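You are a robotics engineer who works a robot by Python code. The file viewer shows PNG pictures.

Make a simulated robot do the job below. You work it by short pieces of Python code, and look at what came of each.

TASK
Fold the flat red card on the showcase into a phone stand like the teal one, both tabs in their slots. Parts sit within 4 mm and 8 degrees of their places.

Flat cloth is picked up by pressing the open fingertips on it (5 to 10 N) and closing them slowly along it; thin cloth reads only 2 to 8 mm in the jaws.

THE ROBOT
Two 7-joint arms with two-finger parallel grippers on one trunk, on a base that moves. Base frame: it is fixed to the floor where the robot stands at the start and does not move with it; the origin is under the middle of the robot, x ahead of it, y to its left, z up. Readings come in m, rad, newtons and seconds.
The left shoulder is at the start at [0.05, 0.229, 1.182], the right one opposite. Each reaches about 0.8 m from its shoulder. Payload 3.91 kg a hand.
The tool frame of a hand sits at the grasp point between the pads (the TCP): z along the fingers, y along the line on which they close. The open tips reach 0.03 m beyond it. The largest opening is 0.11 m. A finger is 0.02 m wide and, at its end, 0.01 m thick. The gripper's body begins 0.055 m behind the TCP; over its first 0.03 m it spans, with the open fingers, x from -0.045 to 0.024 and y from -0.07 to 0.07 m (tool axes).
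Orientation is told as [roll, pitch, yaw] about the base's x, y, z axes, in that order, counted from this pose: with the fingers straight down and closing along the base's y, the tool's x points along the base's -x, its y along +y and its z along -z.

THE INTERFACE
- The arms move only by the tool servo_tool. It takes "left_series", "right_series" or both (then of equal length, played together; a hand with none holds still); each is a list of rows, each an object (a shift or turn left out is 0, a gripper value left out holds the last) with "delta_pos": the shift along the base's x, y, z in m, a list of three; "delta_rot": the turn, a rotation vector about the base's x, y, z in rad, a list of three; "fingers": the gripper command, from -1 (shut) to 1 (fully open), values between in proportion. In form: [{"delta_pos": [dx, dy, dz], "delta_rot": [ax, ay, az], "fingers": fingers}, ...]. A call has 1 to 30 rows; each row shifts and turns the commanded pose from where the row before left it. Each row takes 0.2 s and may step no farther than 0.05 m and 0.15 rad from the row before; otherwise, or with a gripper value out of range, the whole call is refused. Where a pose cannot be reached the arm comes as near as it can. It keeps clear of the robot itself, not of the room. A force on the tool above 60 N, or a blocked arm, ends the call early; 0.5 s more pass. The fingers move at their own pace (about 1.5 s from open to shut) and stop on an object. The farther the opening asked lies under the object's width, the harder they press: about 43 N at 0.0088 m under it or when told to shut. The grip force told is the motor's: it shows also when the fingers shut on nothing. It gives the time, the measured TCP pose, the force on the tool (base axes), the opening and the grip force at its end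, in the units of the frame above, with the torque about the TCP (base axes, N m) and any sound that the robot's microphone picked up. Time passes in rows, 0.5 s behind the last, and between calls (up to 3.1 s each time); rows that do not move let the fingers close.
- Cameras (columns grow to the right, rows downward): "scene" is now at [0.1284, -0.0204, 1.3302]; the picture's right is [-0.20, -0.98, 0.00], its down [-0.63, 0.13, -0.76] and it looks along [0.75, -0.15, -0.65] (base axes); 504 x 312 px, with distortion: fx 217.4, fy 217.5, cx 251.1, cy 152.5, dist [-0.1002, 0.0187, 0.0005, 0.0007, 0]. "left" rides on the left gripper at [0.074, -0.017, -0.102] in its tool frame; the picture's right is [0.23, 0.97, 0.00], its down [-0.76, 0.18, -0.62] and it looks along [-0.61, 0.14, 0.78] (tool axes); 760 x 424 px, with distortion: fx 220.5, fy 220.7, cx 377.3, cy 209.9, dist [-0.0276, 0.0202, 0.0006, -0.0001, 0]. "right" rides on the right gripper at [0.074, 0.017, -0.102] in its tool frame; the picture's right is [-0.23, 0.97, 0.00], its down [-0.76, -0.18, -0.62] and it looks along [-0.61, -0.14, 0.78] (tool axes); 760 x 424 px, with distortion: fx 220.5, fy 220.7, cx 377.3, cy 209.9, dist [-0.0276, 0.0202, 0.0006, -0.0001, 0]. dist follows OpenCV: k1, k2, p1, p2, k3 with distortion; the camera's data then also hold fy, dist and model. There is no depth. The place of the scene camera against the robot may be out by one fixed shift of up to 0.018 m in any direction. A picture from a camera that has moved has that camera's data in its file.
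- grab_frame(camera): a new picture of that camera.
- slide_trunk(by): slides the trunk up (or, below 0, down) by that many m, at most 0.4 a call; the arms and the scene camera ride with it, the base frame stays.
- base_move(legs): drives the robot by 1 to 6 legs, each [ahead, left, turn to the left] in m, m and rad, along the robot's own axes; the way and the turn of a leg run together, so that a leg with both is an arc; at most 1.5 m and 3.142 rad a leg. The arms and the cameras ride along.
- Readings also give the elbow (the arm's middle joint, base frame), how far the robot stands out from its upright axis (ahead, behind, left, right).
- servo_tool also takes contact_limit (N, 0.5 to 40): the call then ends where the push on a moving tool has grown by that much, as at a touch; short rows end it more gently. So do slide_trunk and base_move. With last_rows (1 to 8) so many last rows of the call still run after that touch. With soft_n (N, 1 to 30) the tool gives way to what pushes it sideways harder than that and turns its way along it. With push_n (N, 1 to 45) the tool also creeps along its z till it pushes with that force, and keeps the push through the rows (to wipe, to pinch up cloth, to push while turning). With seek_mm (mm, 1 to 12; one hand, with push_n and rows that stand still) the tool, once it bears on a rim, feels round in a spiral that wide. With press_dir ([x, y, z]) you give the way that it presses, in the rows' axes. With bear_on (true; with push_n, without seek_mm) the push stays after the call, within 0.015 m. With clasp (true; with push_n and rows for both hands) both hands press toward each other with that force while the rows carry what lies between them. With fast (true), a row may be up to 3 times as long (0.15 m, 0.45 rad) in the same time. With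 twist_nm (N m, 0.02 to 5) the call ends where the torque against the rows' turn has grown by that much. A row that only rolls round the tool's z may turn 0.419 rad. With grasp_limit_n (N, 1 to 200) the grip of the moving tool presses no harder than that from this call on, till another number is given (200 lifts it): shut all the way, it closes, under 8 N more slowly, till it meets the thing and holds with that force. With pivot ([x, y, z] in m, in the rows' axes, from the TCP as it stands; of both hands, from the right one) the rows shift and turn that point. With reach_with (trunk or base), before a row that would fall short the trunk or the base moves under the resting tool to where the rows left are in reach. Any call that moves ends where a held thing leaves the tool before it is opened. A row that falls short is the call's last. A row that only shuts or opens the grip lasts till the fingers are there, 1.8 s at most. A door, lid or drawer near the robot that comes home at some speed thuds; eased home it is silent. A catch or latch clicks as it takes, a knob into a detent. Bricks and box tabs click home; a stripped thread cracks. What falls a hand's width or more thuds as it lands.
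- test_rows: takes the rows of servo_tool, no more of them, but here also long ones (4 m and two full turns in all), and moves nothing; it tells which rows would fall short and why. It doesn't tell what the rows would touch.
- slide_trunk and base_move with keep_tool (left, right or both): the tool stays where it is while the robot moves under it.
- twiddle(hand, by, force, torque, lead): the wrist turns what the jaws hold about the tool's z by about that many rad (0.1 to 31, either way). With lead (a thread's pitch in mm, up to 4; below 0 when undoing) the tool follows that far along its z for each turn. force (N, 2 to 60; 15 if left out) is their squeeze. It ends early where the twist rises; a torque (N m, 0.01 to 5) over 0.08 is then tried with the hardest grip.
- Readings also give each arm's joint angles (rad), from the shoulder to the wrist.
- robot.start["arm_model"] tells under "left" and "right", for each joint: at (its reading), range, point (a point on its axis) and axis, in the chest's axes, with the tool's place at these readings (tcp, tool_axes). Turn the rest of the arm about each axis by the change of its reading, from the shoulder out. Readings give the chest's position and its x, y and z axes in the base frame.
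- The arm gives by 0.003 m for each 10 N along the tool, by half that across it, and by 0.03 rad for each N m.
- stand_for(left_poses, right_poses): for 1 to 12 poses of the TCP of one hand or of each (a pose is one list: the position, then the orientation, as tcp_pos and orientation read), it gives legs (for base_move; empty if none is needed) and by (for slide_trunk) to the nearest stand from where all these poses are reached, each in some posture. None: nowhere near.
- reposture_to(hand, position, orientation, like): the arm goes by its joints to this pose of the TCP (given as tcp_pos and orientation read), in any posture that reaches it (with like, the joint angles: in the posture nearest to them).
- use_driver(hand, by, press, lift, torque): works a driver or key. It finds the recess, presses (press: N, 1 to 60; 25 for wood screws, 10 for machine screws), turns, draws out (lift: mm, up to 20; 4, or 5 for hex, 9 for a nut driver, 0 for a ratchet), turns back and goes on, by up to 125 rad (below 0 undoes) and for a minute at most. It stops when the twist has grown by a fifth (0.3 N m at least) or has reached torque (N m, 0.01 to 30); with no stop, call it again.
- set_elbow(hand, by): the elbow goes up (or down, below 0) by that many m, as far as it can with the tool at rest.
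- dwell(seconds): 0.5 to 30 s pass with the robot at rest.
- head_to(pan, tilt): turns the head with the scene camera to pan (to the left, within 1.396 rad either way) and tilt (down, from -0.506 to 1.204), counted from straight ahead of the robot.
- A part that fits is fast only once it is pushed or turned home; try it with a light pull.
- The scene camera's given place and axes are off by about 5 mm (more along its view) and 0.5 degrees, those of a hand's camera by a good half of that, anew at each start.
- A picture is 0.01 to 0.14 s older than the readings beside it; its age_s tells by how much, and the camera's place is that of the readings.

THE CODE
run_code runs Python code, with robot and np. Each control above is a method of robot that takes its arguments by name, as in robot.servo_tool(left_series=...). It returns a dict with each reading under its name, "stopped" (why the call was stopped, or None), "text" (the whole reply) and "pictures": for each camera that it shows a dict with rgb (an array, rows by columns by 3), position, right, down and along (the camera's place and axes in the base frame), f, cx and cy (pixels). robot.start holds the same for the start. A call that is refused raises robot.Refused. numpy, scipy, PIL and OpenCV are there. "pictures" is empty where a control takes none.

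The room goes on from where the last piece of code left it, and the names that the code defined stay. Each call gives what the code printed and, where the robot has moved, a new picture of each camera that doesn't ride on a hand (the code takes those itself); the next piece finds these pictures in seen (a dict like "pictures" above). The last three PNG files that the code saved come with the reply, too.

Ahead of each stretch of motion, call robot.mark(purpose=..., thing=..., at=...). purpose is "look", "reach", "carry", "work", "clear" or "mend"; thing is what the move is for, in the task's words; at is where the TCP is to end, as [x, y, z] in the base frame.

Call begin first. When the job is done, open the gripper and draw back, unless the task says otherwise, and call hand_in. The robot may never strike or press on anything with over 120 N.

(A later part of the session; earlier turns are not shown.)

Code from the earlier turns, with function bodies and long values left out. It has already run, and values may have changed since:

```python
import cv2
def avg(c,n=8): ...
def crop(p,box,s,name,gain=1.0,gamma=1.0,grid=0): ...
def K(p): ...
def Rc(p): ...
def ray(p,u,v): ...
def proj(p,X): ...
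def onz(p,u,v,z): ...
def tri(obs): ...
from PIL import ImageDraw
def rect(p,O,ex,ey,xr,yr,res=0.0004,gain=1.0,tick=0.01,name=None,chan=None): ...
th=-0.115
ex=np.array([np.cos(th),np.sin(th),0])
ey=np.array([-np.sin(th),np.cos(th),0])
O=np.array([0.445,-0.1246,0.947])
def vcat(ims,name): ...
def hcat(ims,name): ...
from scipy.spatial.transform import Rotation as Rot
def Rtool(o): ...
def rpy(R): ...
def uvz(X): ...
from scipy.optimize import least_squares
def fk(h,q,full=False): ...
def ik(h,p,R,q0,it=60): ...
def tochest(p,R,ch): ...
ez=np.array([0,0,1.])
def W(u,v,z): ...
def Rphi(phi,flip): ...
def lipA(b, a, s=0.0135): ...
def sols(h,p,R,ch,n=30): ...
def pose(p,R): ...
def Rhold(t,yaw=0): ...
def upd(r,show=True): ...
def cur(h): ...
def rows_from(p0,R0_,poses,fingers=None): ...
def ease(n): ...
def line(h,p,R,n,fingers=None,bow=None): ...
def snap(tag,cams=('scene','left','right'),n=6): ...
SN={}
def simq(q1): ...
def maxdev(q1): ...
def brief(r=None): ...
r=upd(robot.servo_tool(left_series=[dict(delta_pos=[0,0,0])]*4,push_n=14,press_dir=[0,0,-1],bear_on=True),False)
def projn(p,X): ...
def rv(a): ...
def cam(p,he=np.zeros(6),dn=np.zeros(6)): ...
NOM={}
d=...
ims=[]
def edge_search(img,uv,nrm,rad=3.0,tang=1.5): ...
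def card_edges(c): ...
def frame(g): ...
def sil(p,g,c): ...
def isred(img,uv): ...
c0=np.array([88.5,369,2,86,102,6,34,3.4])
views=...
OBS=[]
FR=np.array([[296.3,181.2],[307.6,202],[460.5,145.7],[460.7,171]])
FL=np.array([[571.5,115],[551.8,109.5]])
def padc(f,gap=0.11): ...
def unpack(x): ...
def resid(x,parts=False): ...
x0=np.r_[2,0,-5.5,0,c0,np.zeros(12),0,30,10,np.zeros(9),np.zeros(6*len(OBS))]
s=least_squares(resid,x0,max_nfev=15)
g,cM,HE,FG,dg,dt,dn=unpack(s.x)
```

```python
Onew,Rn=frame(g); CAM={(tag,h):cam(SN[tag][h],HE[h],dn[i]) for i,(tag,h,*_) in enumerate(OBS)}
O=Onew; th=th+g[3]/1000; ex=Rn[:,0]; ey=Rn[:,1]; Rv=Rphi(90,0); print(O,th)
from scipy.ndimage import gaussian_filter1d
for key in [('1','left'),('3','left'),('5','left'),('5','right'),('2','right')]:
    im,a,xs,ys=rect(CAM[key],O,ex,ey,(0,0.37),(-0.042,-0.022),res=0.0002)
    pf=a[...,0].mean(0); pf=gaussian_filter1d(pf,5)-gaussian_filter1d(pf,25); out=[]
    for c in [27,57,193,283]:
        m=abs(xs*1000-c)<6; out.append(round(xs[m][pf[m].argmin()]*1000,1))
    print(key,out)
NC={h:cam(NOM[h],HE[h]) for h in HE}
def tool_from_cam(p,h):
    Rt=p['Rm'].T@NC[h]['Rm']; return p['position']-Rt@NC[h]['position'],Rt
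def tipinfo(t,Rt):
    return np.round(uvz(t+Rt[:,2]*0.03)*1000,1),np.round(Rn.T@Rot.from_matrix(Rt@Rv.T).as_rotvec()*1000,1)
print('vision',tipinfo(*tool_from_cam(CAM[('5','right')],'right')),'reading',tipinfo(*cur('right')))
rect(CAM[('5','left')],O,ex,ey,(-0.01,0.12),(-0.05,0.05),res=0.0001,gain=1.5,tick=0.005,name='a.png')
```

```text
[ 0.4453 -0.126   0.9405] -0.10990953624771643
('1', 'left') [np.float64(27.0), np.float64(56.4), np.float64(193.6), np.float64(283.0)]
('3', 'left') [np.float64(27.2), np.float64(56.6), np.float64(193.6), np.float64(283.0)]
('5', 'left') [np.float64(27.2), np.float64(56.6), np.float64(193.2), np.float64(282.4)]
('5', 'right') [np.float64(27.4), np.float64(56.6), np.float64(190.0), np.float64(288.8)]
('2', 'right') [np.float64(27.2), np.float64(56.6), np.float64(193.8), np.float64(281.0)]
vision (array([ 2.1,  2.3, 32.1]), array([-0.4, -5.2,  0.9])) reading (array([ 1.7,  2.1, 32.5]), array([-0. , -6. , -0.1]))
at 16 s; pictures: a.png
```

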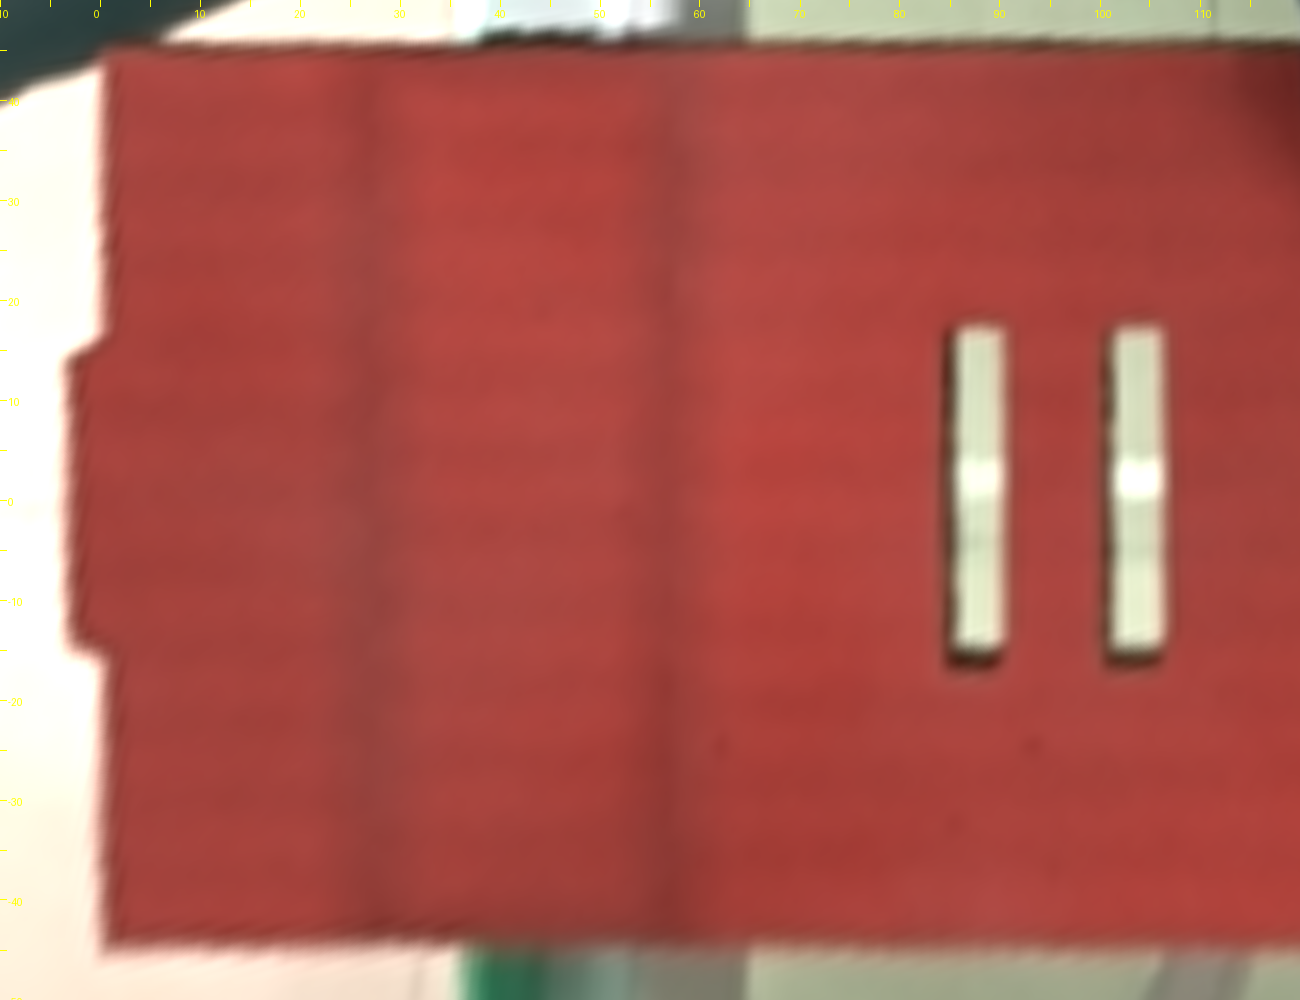

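```python
H1,H2,H3,H4,LT,TT=27.2,56.6,193.6,283.0,370.8,2.3
def Wm(u,v,z): return W(u/1000,v/1000,z/1000)
def lipend(b,a,s=H1):
    b_,al=np.radians(b),np.radians(a+b); B=H2-H1
    return np.array([H2-B*np.cos(b_)-s*np.cos(al),-TT/2+B*np.sin(b_)+s*np.sin(al)])
PIV=np.array([0.003,0,0.0273])   # pivot in the tool frame
def hand(uz,phi,v=0,piv=None):
    R=Rphi(phi,0); return Wm(uz[0],v,uz[1])-R@(PIV if piv is None else piv),R
GC=np.zeros(4)
def fitcam(p,h,ur=(-10,400),verbose=True,rads=(3,1.8,1.2)):
    E=card_edges(cM); sel=(E[:,0]>=ur[0])&(E[:,0]<=ur[1]); x=np.zeros(6)
    for rad in rads:
        uv,n,ins=sil(cam(p,HE[h],x/1000),GC,cM); ok=isred(p['rgb'],ins)&sel
        m,gm=edge_search(p['rgb'],uv,n,rad); ok&=gm>18
        f=lambda x:np.r_[((sil(cam(p,HE[h],x/1000),GC,cM)[0]-m)*n).sum(1)[ok]/0.4,x/[1,1,1,2.5,2.5,2.5]]
        x=least_squares(f,x,loss='cauchy',f_scale=1.5).x
    if verbose: print(h,'fit',ok.sum(),np.round(x,1),np.median(abs(f(x)[:-6])*0.4).round(2) if ok.sum() else None)
    return cam(p,HE[h],x/1000)
def side(p,v,ur,zr,res=0.00012,gain=2.0,lines=()):
    im=rect(p,Wm(0,v,0),ex,ez,np.array(ur)/1000,np.array(zr)/1000,res=res,gain=gain,tick=0.005)[0]; d=ImageDraw.Draw(im)
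    for pts,col in lines:
        d.line([((a-ur[0])/1000/res,(zr[1]-b)/1000/res) for a,b in pts],fill=col)
    return im
def padline(t,Rt,y):
    return [tuple(uvz(t+Rt@np.array([x,y,z]))[[0,2]]*1000) for x,z in [(0.0096,-0.03),(0.0096,0.0297),(-0.0096,0.0297),(-0.0096,-0.03)]]
def gapcmd(g): return 2*g/0.11-1
pg,Rg=hand(lipend(0,0),140)
rr=line('right',pg,Rg,10,fingers=gapcmd(0.102),bow=[0,0,0.004])
path=[hand(lipend(b,a),ph_) for b,a,ph_ in [(1,15,124),(3,30,107),(6,44,90),(30,85,90),(70,105,90),(100,115,90),(121,118,90)]]
print(robot.test_rows(right_series=rr+rows_from(pg,Rg,path))['text'])
robot.mark(purpose='reach',thing='red card',at=list(pg))
r=upd(robot.servo_tool(right_series=rr+[{}]),False); brief(r)
def look(tag,ur,box,zr,chain=None,res=0.00012):
    d=snap(tag,cams=('left','right'),n=10)
    cl=fitcam(d['left'],'left',ur); cr=fitcam(d['right'],'right',ur); t,Rt=tool_from_cam(cr,'right')
    t2,R2=cur('right')
    print('pivot vision',np.round(uvz(t+Rt@PIV)*1000,1),'reading',np.round(uvz(t2+R2@PIV)*1000,1),'y axis',np.round(Rn.T@Rt[:,1],4),'phi',round(np.degrees(np.arctan2(-Rt[2,2],-Rt[:,2]@ex)),1))
    ims=[]
    for c_,v in [(cl,-45),(cl,45),(cr,-45)]:
        ls=[(padline(t,Rt,v/1000),(255,255,0))]+([(chain,(0,255,0))] if chain is not None else [])
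        ims.append(side(c_,v,box,zr,res=res,lines=ls))
    hcat(ims,'c.png'); d.update(cl=cl,cr=cr,t=t,Rt=Rt); return d
def lipchain(b,a): return [(120,-TT/2),(H2,-TT/2),tuple(lipend(b,a,0)),tuple(lipend(b,a))]
d=look('6',(-10,400),(-25,35),(-20,30),lipchain(0,0))
crop(d['left'],(410,70,640,270),5,'a.png',gain=1.5,grid=10);crop(d['right'],(270,125,500,260),6,'b.png',gain=1.4,grid=10)
```

```text
every row is in reach
stopped: None []
left uvz [146.4  53.2  23. ] [-0.019, 1.066, 1.443] F [0.1, 0.5, 14.0] T [-0.32, 0.01, -0.02] gap 0.0 31.1
right uvz [-17.2  -0.5  19.2] [0.002, -0.871, -0.113] F [0.3, 0.1, 0.6] T [0.02, -0.01, -0.01] gap 0.1019 0.0
left fit 187 [ 0.8 -0.7 -0.4 -0.8 -1.1 -0.5] 0.13
right fit 97 [ 0.6 -0.2  5.8  0.2  0.2  0.8] 0.09
pivot vision [ 8.   0.3 -1.3] reading [ 1.8 -0.5 -0.7] y axis [0.0034 1.     0.0039] phi 140.0
at 19 s; pictures: scene, c.png, a.png, b.png
```

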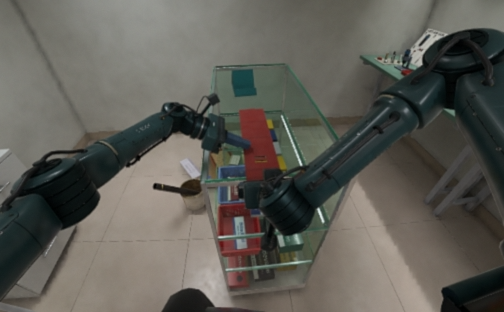

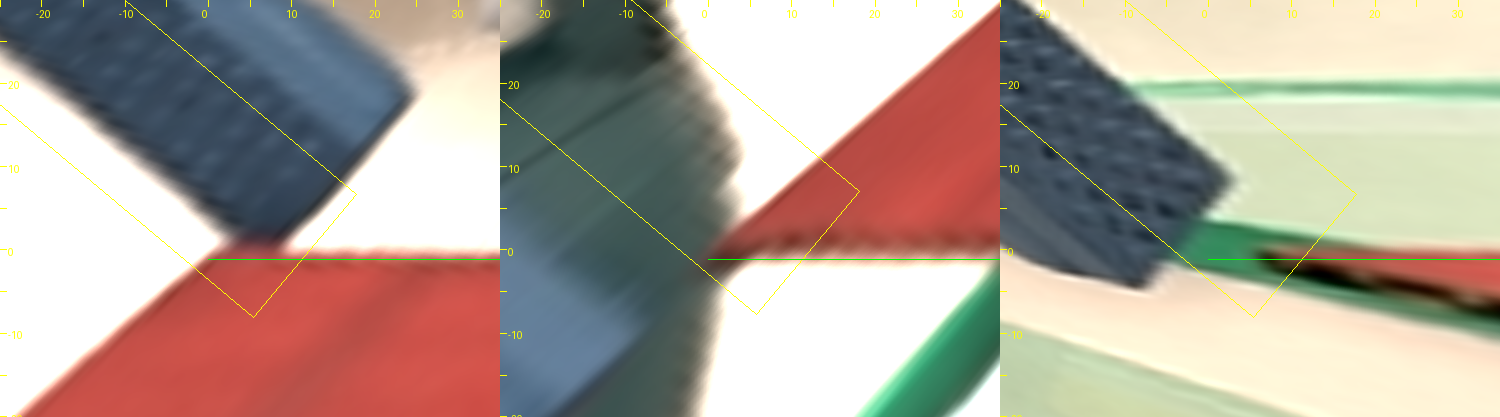

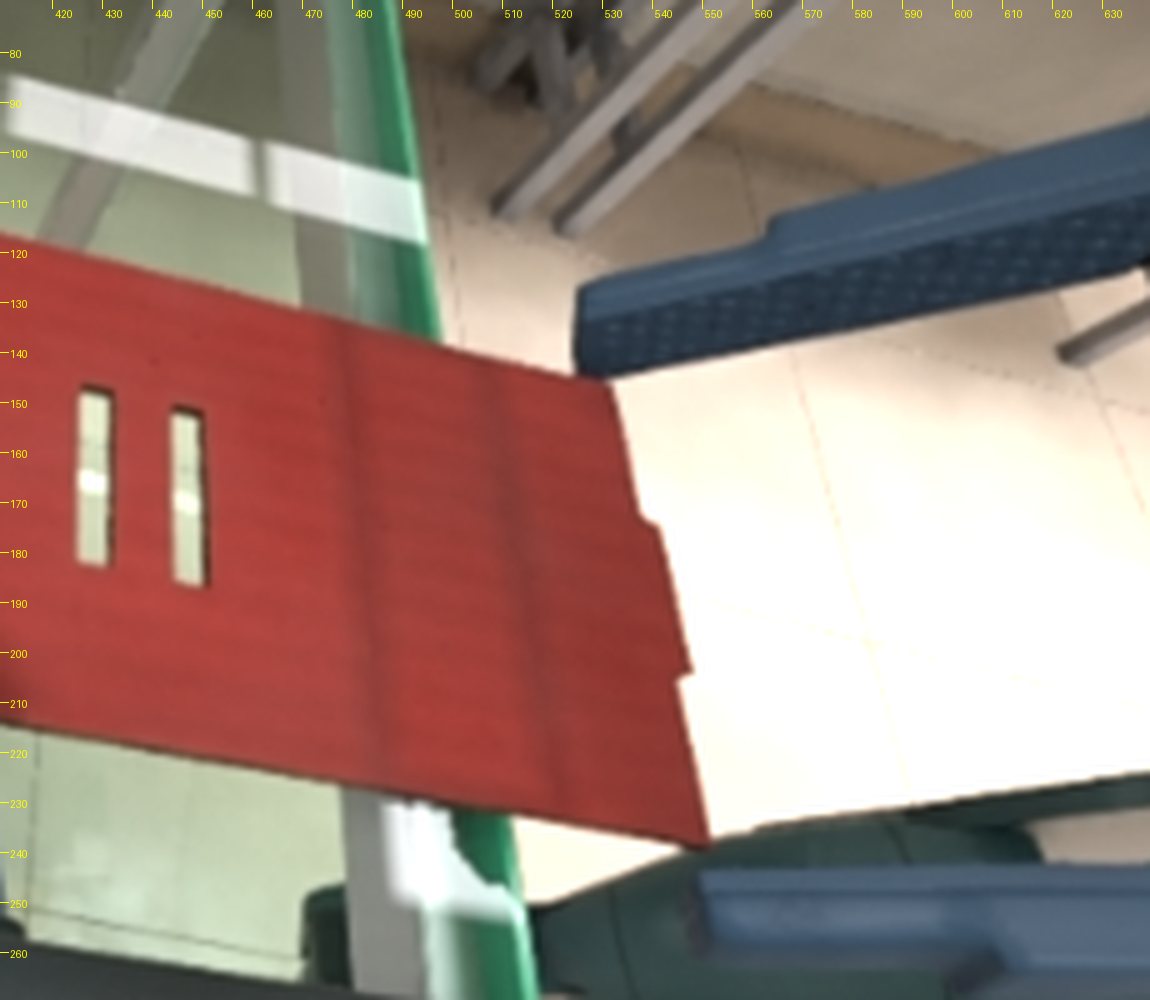

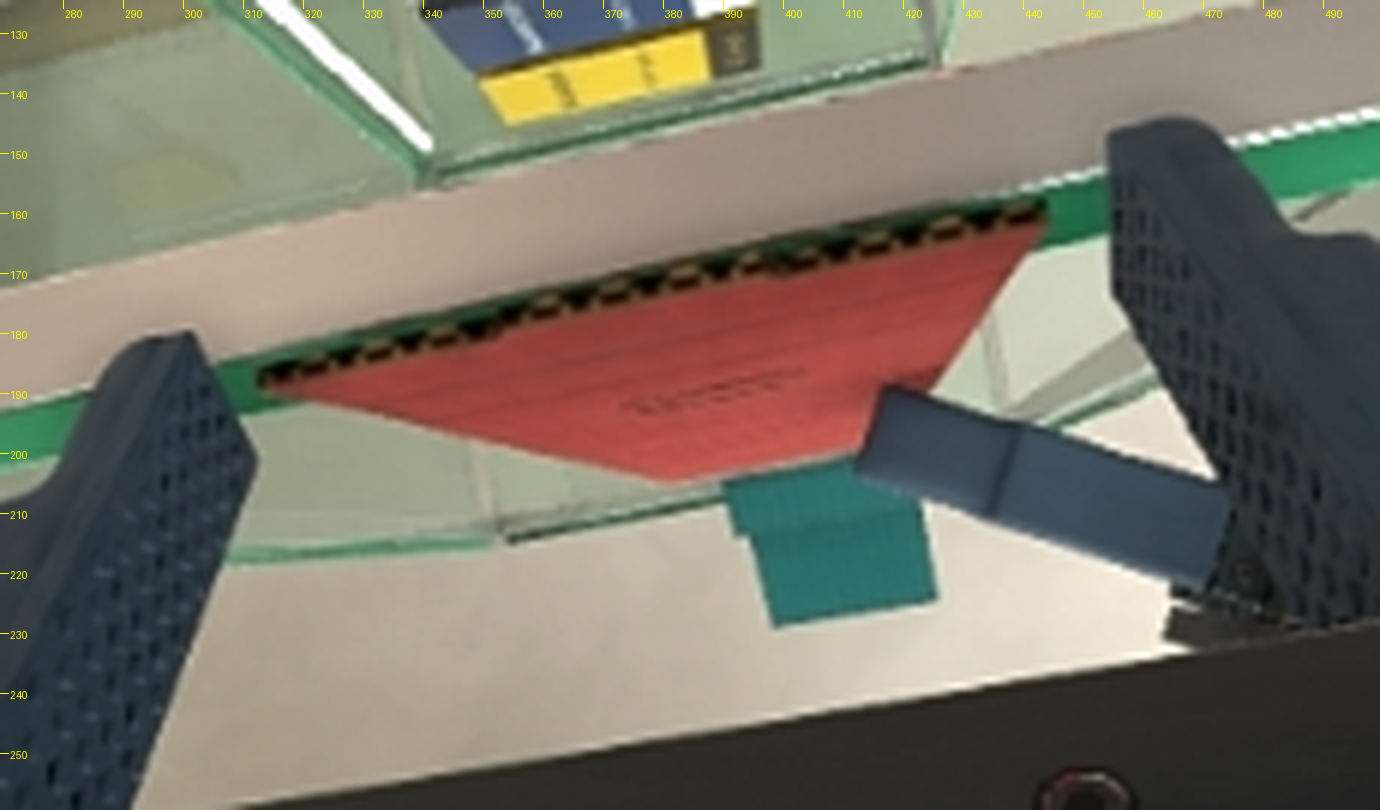

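```python
def endfit(pts):
    f=lambda x:np.r_[(projn(NC['right'],np.array([[x[0]-x[3],x[1]-45,x[2]-x[4]],[x[0]+x[3],x[1]+45,x[2]+x[4]]])/1000)-pts).ravel()/0.3,x[3]/0.4,x[4]/0.3]
    return least_squares(f,[3,0,27,0,0]).x
print('end in tool frame',endfit(np.array([[312.3,187.7],[443.9,159.7]])))
t2,R2=cur('right')
print(projn(d['cl'],t2+padc(FG,0.102)@R2.T), projn(NC['right'],padc(FG,0.102)))
hcat([crop(d['right'],(295,170,335,210),16,None,gain=1.8,grid=5),crop(d['right'],(425,140,465,180),16,None,gain=1.8,grid=5)],'a.png')
side(d['cl'],-52.3,(-25,35),(-20,30),lines=[(padline(t2,R2,-0.052),(255,255,0))]).save('b.png')
```

```text
end in tool frame [ 3.6998 -0.4883 26.2267  0.0835  0.0259]
[[525.6477 145.5041]
 [526.7163 132.7865]
 [546.251  249.2532]
 [549.5204 242.7549]] [[301.4563 180.0632]
 [312.3654 201.101 ]
 [454.0635 146.9522]
 [454.5743 172.4598]]
at 19 s; pictures: a.png, b.png
```

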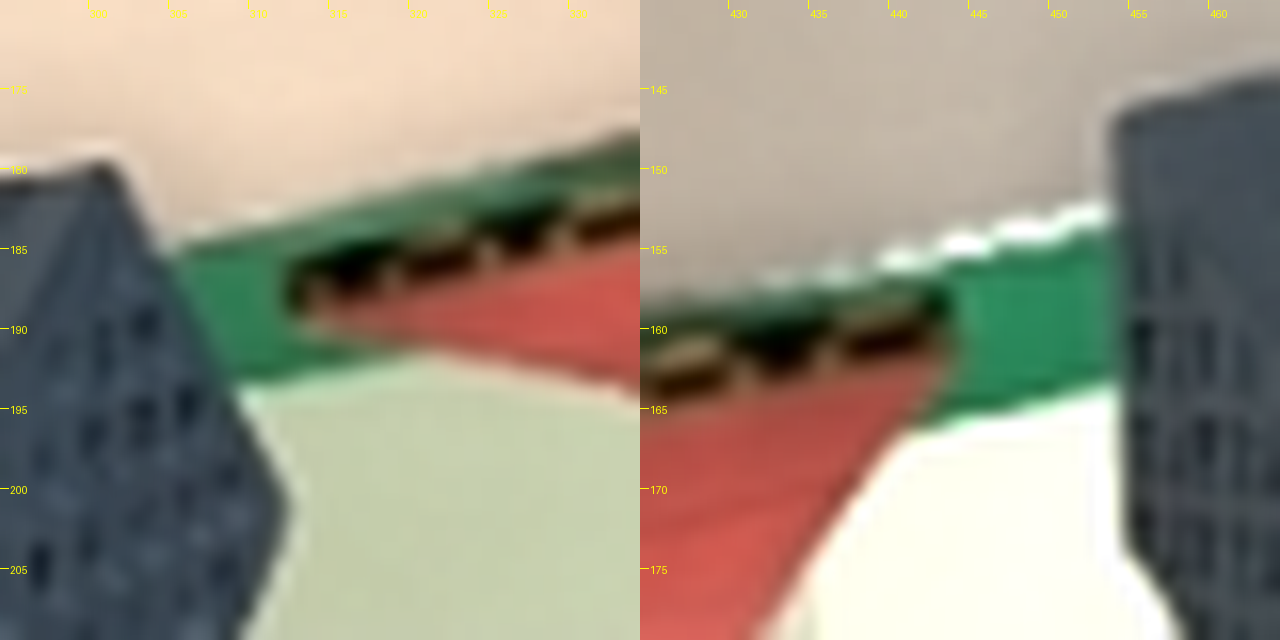

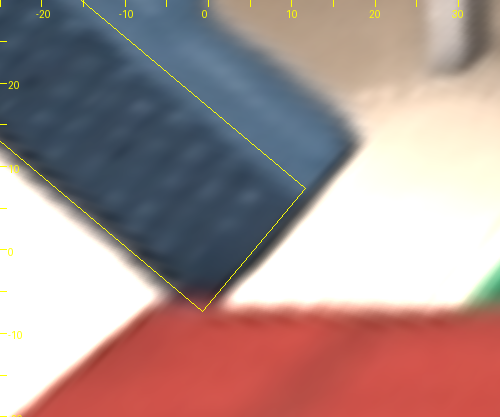

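```python
robot.mark(purpose='reach',thing='red card',at=list(cur('right')[0]))
r=upd(robot.servo_tool(right_series=[dict(fingers=-1),{},{}],grasp_limit_n=8),False); brief(r)
d=snap('7',cams=('left','right'),n=8)
crop(d['left'],(410,70,640,270),5,'a.png',gain=1.5,grid=10);crop(d['right'],(270,125,500,260),6,'b.png',gain=1.4,grid=10)
```

```text
stopped: None []
left uvz [146.4  53.2  23. ] [-0.019, 1.066, 1.443] F [-0.5, 0.6, 14.1] T [-0.3, 0.02, -0.02] gap 0.0 31.4
right uvz [-17.3  -0.9  18.8] [0.001, -0.87, -0.114] F [0.2, 0.2, 0.1] T [-0.01, -0.05, 0.0] gap 0.0894 9.6
at 20 s; pictures: scene, a.png, b.png
```

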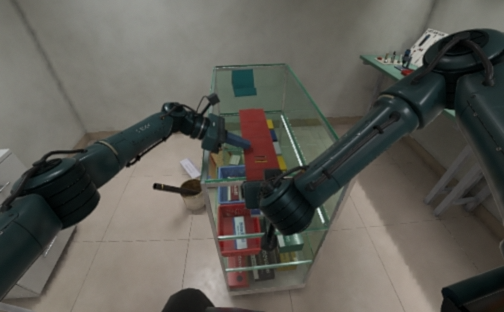

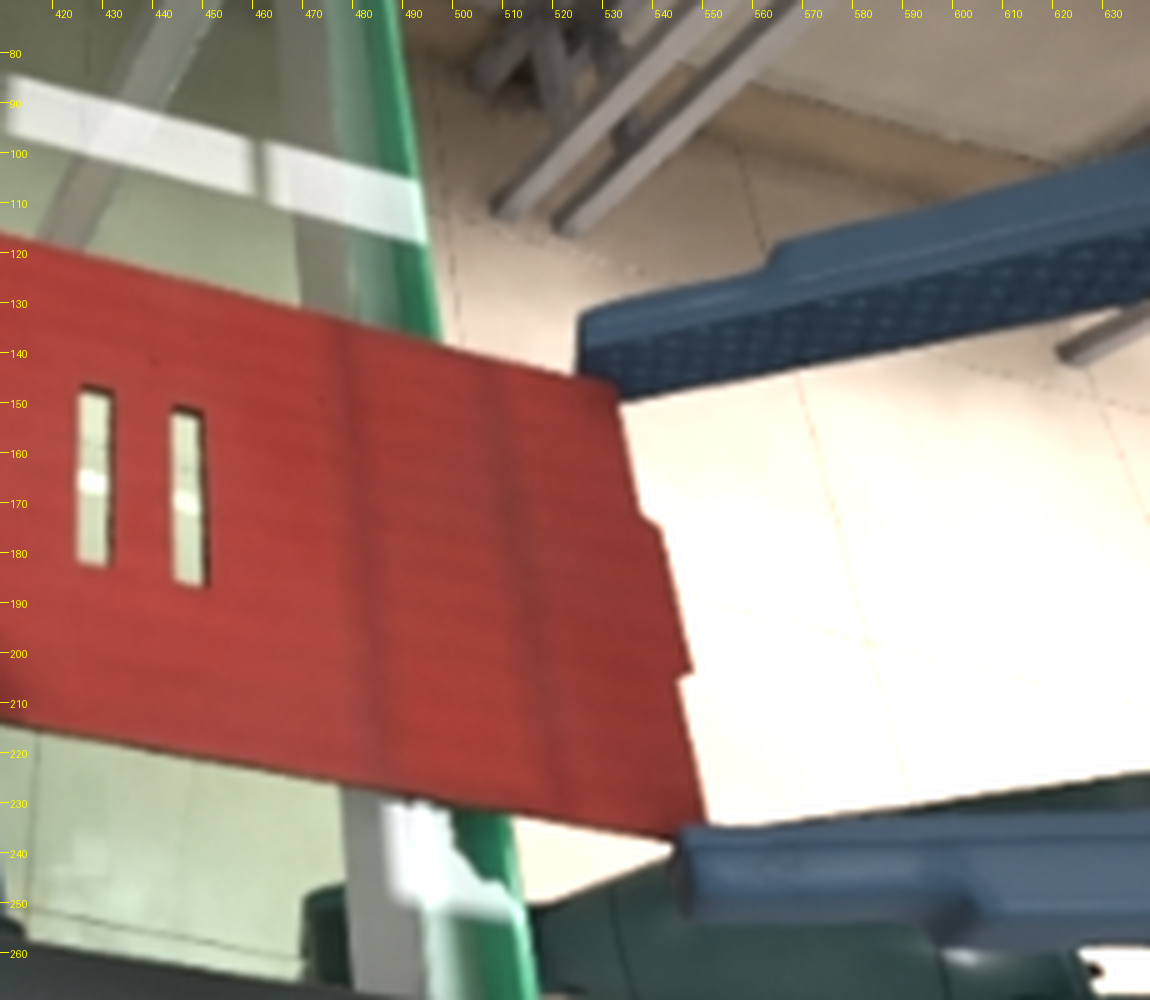

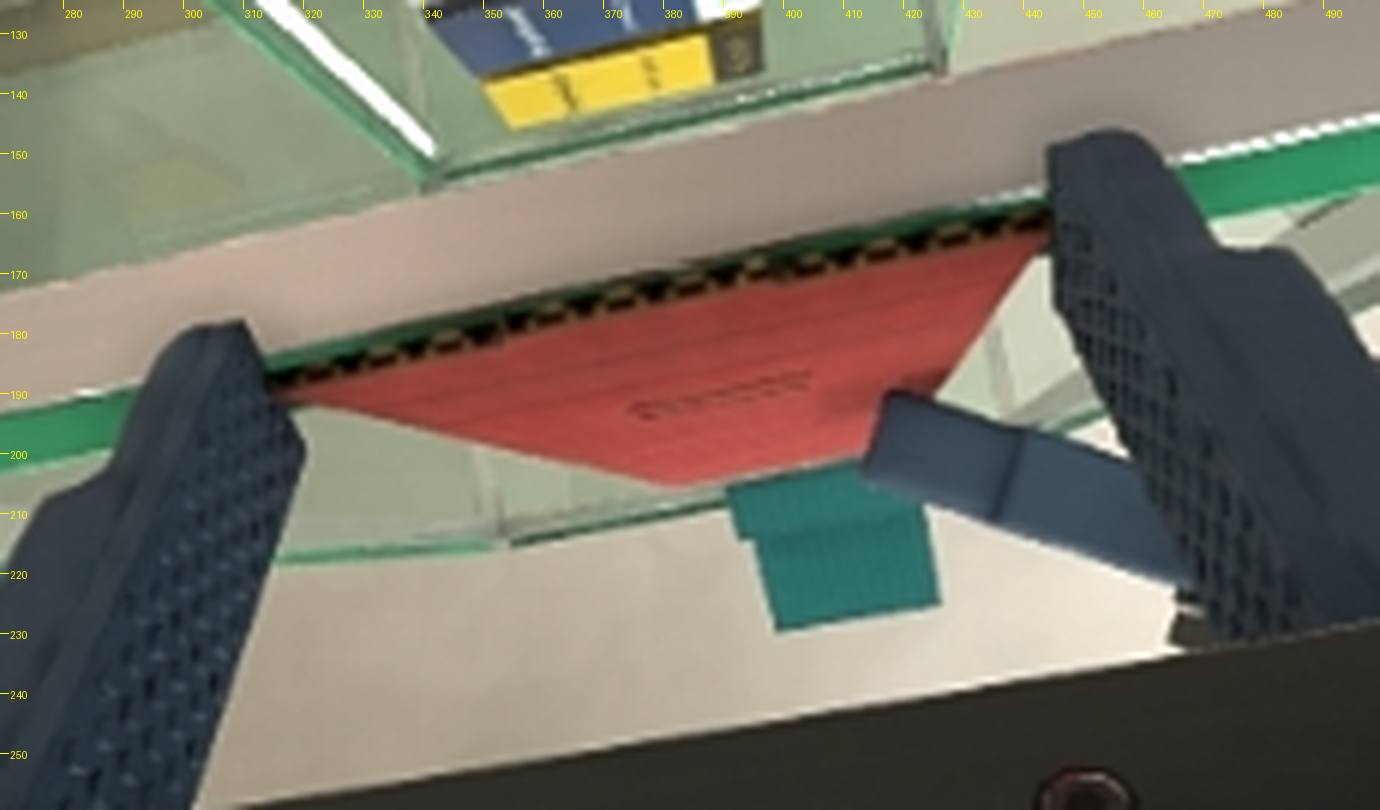

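```python
from scipy.interpolate import PchipInterpolator
PIV=np.array([0.0034,0,0.0262])
CMD=hand(lipend(0,0),140)
def go(poses,rest=2,**kw):
    global CMD
    rr=rows_from(CMD[0],CMD[1],poses)+[{}]*rest
    r=upd(robot.servo_tool(right_series=rr,**kw),False); brief(r)
    CMD=poses[-1]
    return r
kp=PchipInterpolator([0,0.25,0.5,0.75,1],[[0,0,140],[0.5,15,125],[3,31,110],[7,48,98],[14,65,90]])
poses=[hand(lipend(b,a),p_) for b,a,p_ in kp(ease(24))]
robot.mark(purpose='work',thing='red card',at=list(poses[-1][0]))
r=go(poses,rest=3); print(r['text'][-300:])
d=look('8',(60,400),(0,65),(-10,50),lipchain(14,65))
crop(d['left'],(410,70,640,270),5,'a.png',gain=1.5,grid=10);crop(d['right'],(270,125,500,260),6,'b.png',gain=1.4,grid=10)
```

```text
stopped: None []
left uvz [146.   53.3  23. ] [-0.018, 1.066, 1.439] F [0.7, 1.0, 14.0] T [-0.29, 0.04, -0.02] gap 0.0 31.1
right uvz [23.4  0.5 58.5] [0.001, 0.012, -0.105] F [-5.5, -0.8, 0.5] T [-0.04, 0.19, 0.02] gap 0.0894 9.1
f: [2.094, -4.189]
trunk travel left (down, up): [-0.402, 0.101]
robot x, y, heading: [0.0002, 0.0005, 0.002]
stands out: [0.663, 0.295, 0.295, 0.442]
chest position: [-0.0024, 0.0007, 1.1811]
chest axes: [[1.0, 0.0, 0.002], [0.0, 1.0, -0.0003], [-0.002, 0.0003, 1.0]]
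head pan, tilt: [-0.202, 0.705]
left fit 106 [ 0.1 -2.   0.8 -0.3  5.7 10.9] 0.19
right fit 38 [-0.2  5.5  4.4 -1.5 -0.5  0.8] 0.25
pivot vision [26.4 -1.  31.6] reading [19.7  0.5 32.3] y axis [-0.0048  1.      0.0028] phi 89.4
at 26 s; pictures: scene, c.png, a.png, b.png
```

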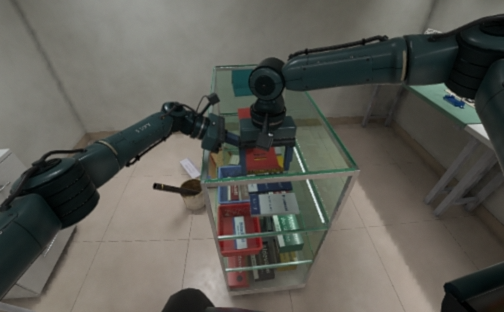

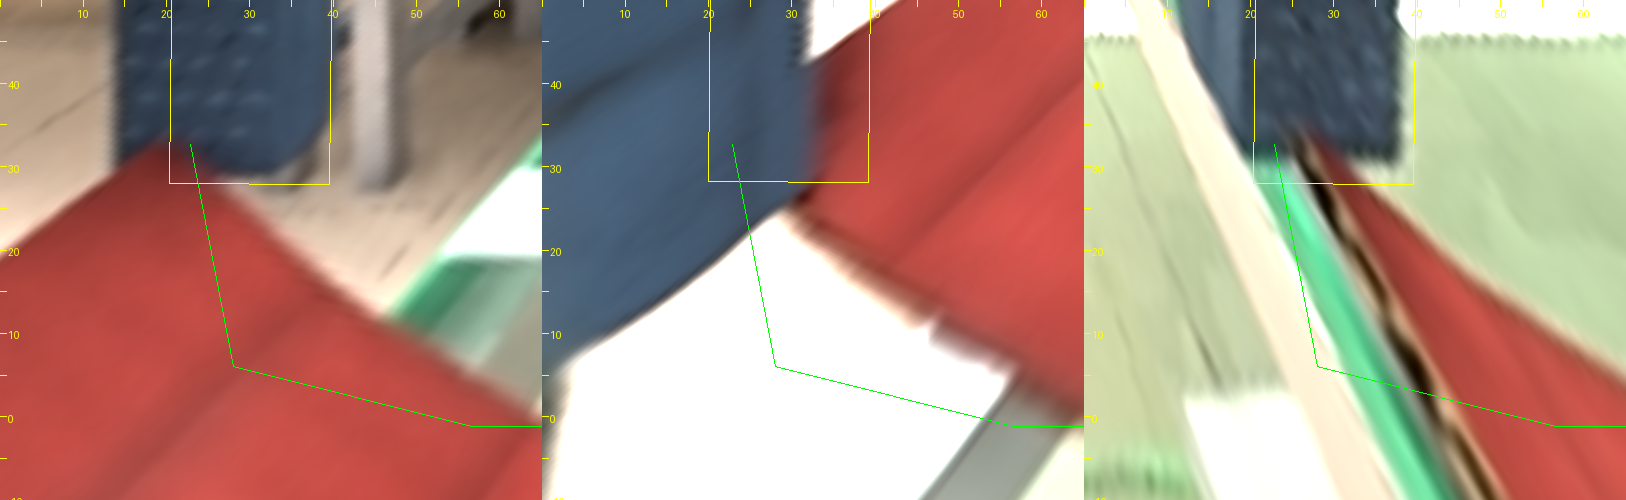

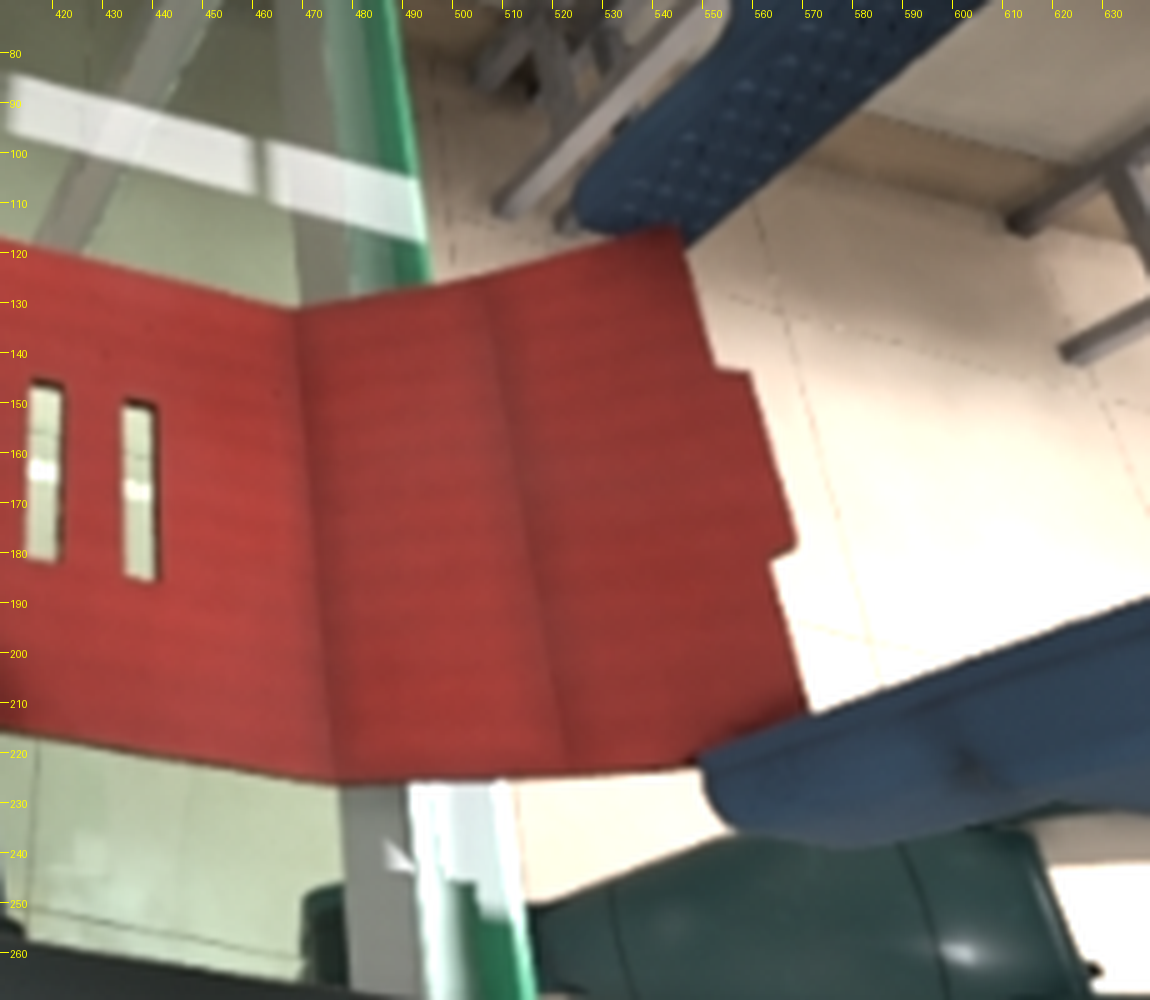

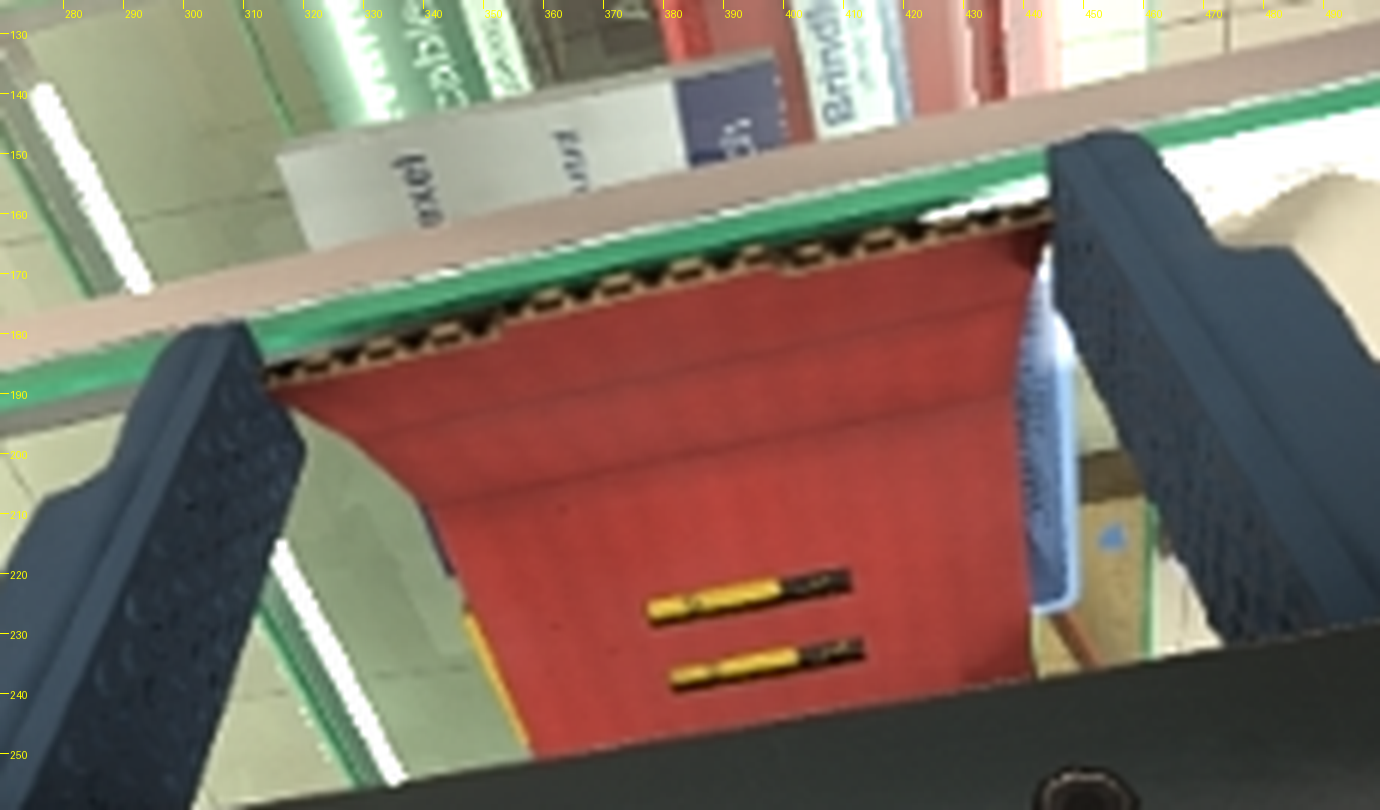

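```python
r=upd(robot.dwell(seconds=1.5),False); brief(r)
def fitcard(d,ur,g0,rads=(3,1.8,1.2),cams=('left','right')):
    E=card_edges(cM); sel=(E[:,0]>=ur[0])&(E[:,0]<=ur[1]); x=np.r_[g0[0],g0[1],g0[3],np.zeros(6*len(cams))]
    G=lambda x:np.array([x[0],x[1],0,x[2]]); Cm=lambda x,i:cam(d[cams[i]],HE[cams[i]],x[3+6*i:9+6*i]/1000)
    for rad in rads:
        ob=[]
        for i,h in enumerate(cams):
            uv,n,ins=sil(Cm(x,i),G(x),cM); ok=isred(d[h]['rgb'],ins)&sel
            m,gm=edge_search(d[h]['rgb'],uv,n,rad); ob.append((m,n,ok&(gm>18)))
        f=lambda x:np.concatenate([((sil(Cm(x,i),G(x),cM)[0]-m)*n).sum(1)[ok]/0.4 for i,(m,n,ok) in enumerate(ob)]+[x[3:]/np.tile([.7,.7,.7,1.5,1.5,1.5],len(cams))])
        x=least_squares(f,x,loss='soft_l1',f_scale=1.0).x
    print('card',np.round(G(x),1),'cams',np.round(x[3:],1),[o[2].sum() for o in ob],np.median(abs(f(x))*0.4).round(2))
    return G(x),[Cm(x,i) for i in range(len(cams))]
def rebase(g):
    global O,th,ex,ey,Rn,Rv
    O,Rn=frame(g); th=th+g[3]/1000; ex=Rn[:,0]; ey=Rn[:,1]; Rv=Rphi(90,0)
g8,(cl,cr)=fitcard(SN['8'],(62,400),[8,0,0,0]); rebase(g8)
t,Rt=tool_from_cam(cr,'right'); print(uvz(t+Rt@PIV)*1000,Rn.T@Rt[:,1])
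hcat([side(c_,v,(0,65),(-10,50),lines=[(padline(t,Rt,v/1000),(255,255,0)),(lipchain(29,17),(0,255,0))]) for c_,v in [(cl,-45),(cl,45),(cr,-45)]],'c.png')
```

```text
stopped: None []
left uvz [146.1  53.3  23. ] [-0.018, 1.066, 1.439] F [-0.2, -0.2, 13.1] T [-0.28, -0.03, 0.0] gap 0.0 31.2
right uvz [23.6  0.4 58.5] [0.001, 0.012, -0.103] F [-6.0, -0.3, 0.9] T [-0.03, 0.18, 0.04] gap 0.0894 8.7
card [ 8.7  0.9  0.  10.3] cams [-0.  -0.1 -0.6 -0.2 -0.4  0.3 -0.1 -0.  -0.  -0.2 -0.1 -0.1] [np.int64(138), np.int64(51)] 0.16
[10.6249 -0.2471 31.6158] [0.0045 1.     0.0028]
at 27 s; pictures: scene, c.png
```

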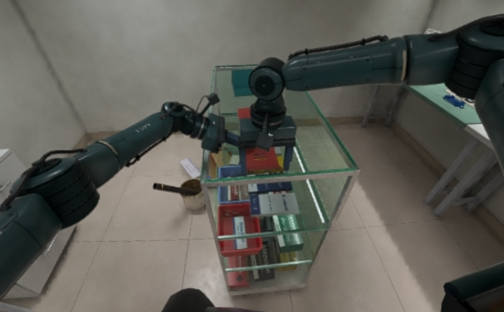

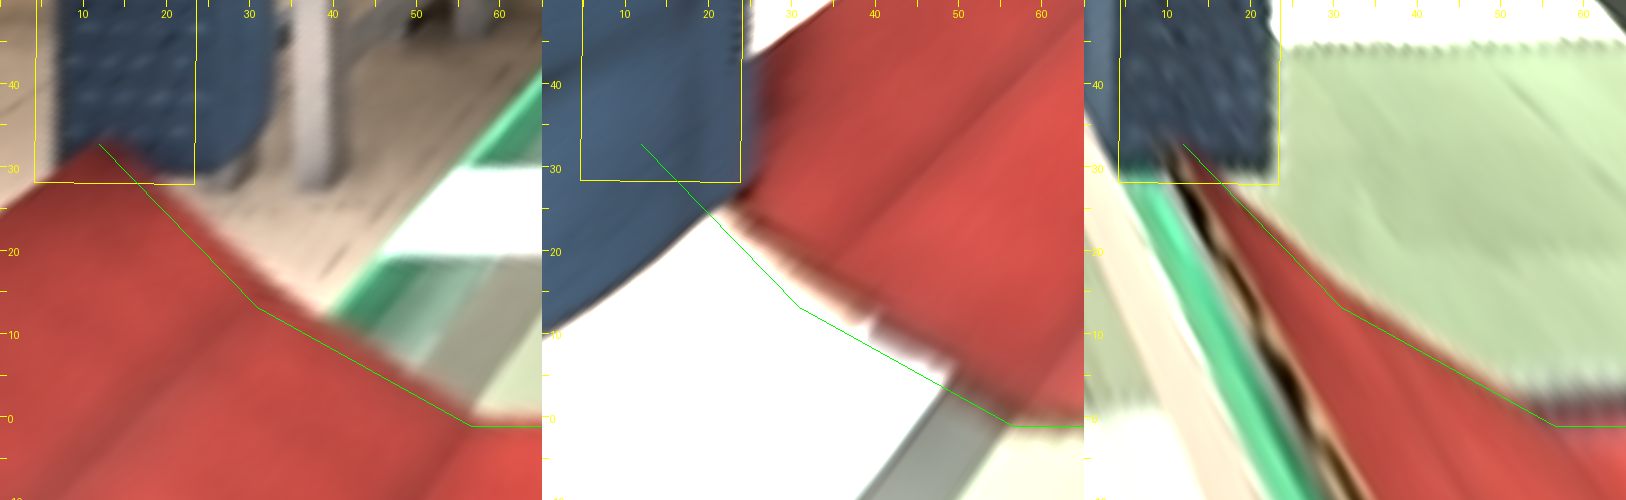

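```python
robot.mark(purpose='work',thing='red card',at=list(cur('left')[0]))
r=upd(robot.servo_tool(left_series=[dict(delta_pos=[0,0,0])]*4,push_n=28,press_dir=[0,0,-1],bear_on=True),False); brief(r)
def look(tag,ur,box,zr,chain=None,res=0.00012,g0=(0,0,0,0),rads=(3,1.8,1.2)):
    d=snap(tag,cams=('left','right'),n=8)
    g,(cl,cr)=fitcard(d,ur,g0,rads); rebase(g); t,Rt=tool_from_cam(cr,'right'); t2,R2=cur('right')
    print('pivot vision',np.round(uvz(t+Rt@PIV)*1000,1),'reading',np.round(uvz(t2+R2@PIV)*1000,1),'y axis',np.round(Rn.T@Rt[:,1],4),'phi',round(np.degrees(np.arctan2(-Rt[2,2],-Rt[:,2]@ex)),1))
    hcat([side(c_,v,box,zr,res=res,lines=[(padline(t,Rt,v/1000),(255,255,0))]+([(chain,(0,255,0))] if chain is not None else [])) for c_,v in [(cl,-45.2),(cl,45),(cr,-45.5)]],'c.png')
    d.update(cl=cl,cr=cr,t=t,Rt=Rt); return d
def lipik(uz):
    return least_squares(lambda x:lipend(*x)-np.array(uz),[60,60]).x
t2,R2=cur('right'); pv=uvz(t2+R2@PIV)*1000; print(pv)
CMD=hand([pv[0]+0.3,pv[2]],90)
kp=PchipInterpolator([0,0.4,1],[[29,18,90],[35,36,70],[52,66,70]])
off=np.array([pv[0]+0.3,pv[2]])-lipend(29,18)
poses=[hand(lipend(b,a)+off*(1-s),p_) for s,(b,a,p_) in zip(ease(20),kp(ease(20)))]
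robot.mark(purpose='work',thing='red card',at=list(poses[-1][0]))
r=go(poses,rest=4,grasp_limit_n=14)
d=look('9',(62,400),(10,75),(-5,60),lipchain(52,66))
crop(d['left'],(390,50,620,250),5,'a.png',gain=1.5,grid=10);crop(d['right'],(270,125,500,260),6,'b.png',gain=1.4,grid=10)
```

```text
stopped: None []
left uvz [138.6  51.8  23.7] [-0.03, 1.084, 1.429] F [0.8, 0.3, 27.5] T [-0.62, 0.03, 0.03] gap 0.0 31.3
right uvz [15.  -0.5 58.6] [0.001, 0.007, -0.104] F [-2.7, -0.9, -1.0] T [-0.01, 0.1, 0.09] gap 0.0894 9.1
[11.3764 -0.4859 32.4202]
stopped: None []
left uvz [138.3  51.6  23.7] [-0.031, 1.083, 1.43] F [0.2, -0.7, 26.5] T [-0.62, 0.03, -0.01] gap 0.0 30.7
right uvz [64.  -0.7 75.4] [-0.006, 0.357, -0.105] F [-4.0, -2.2, 9.9] T [-0.02, 0.29, 0.03] gap 0.0893 12.5
card [-0.8 -0.5  0.   1.2] cams [-0.2 -0.5 -0.7  1.1  1.9 -0.9  0.2 -0.9  1.1  1.   0.1  0.2] [np.int64(138), np.int64(58)] 0.15
pivot vision [52.1 -0.1 51.7] reading [52.4 -0.4 52. ] y axis [ 0.0059  1.     -0.005 ] phi 69.4
at 33 s; pictures: scene, c.png, a.png, b.png
```

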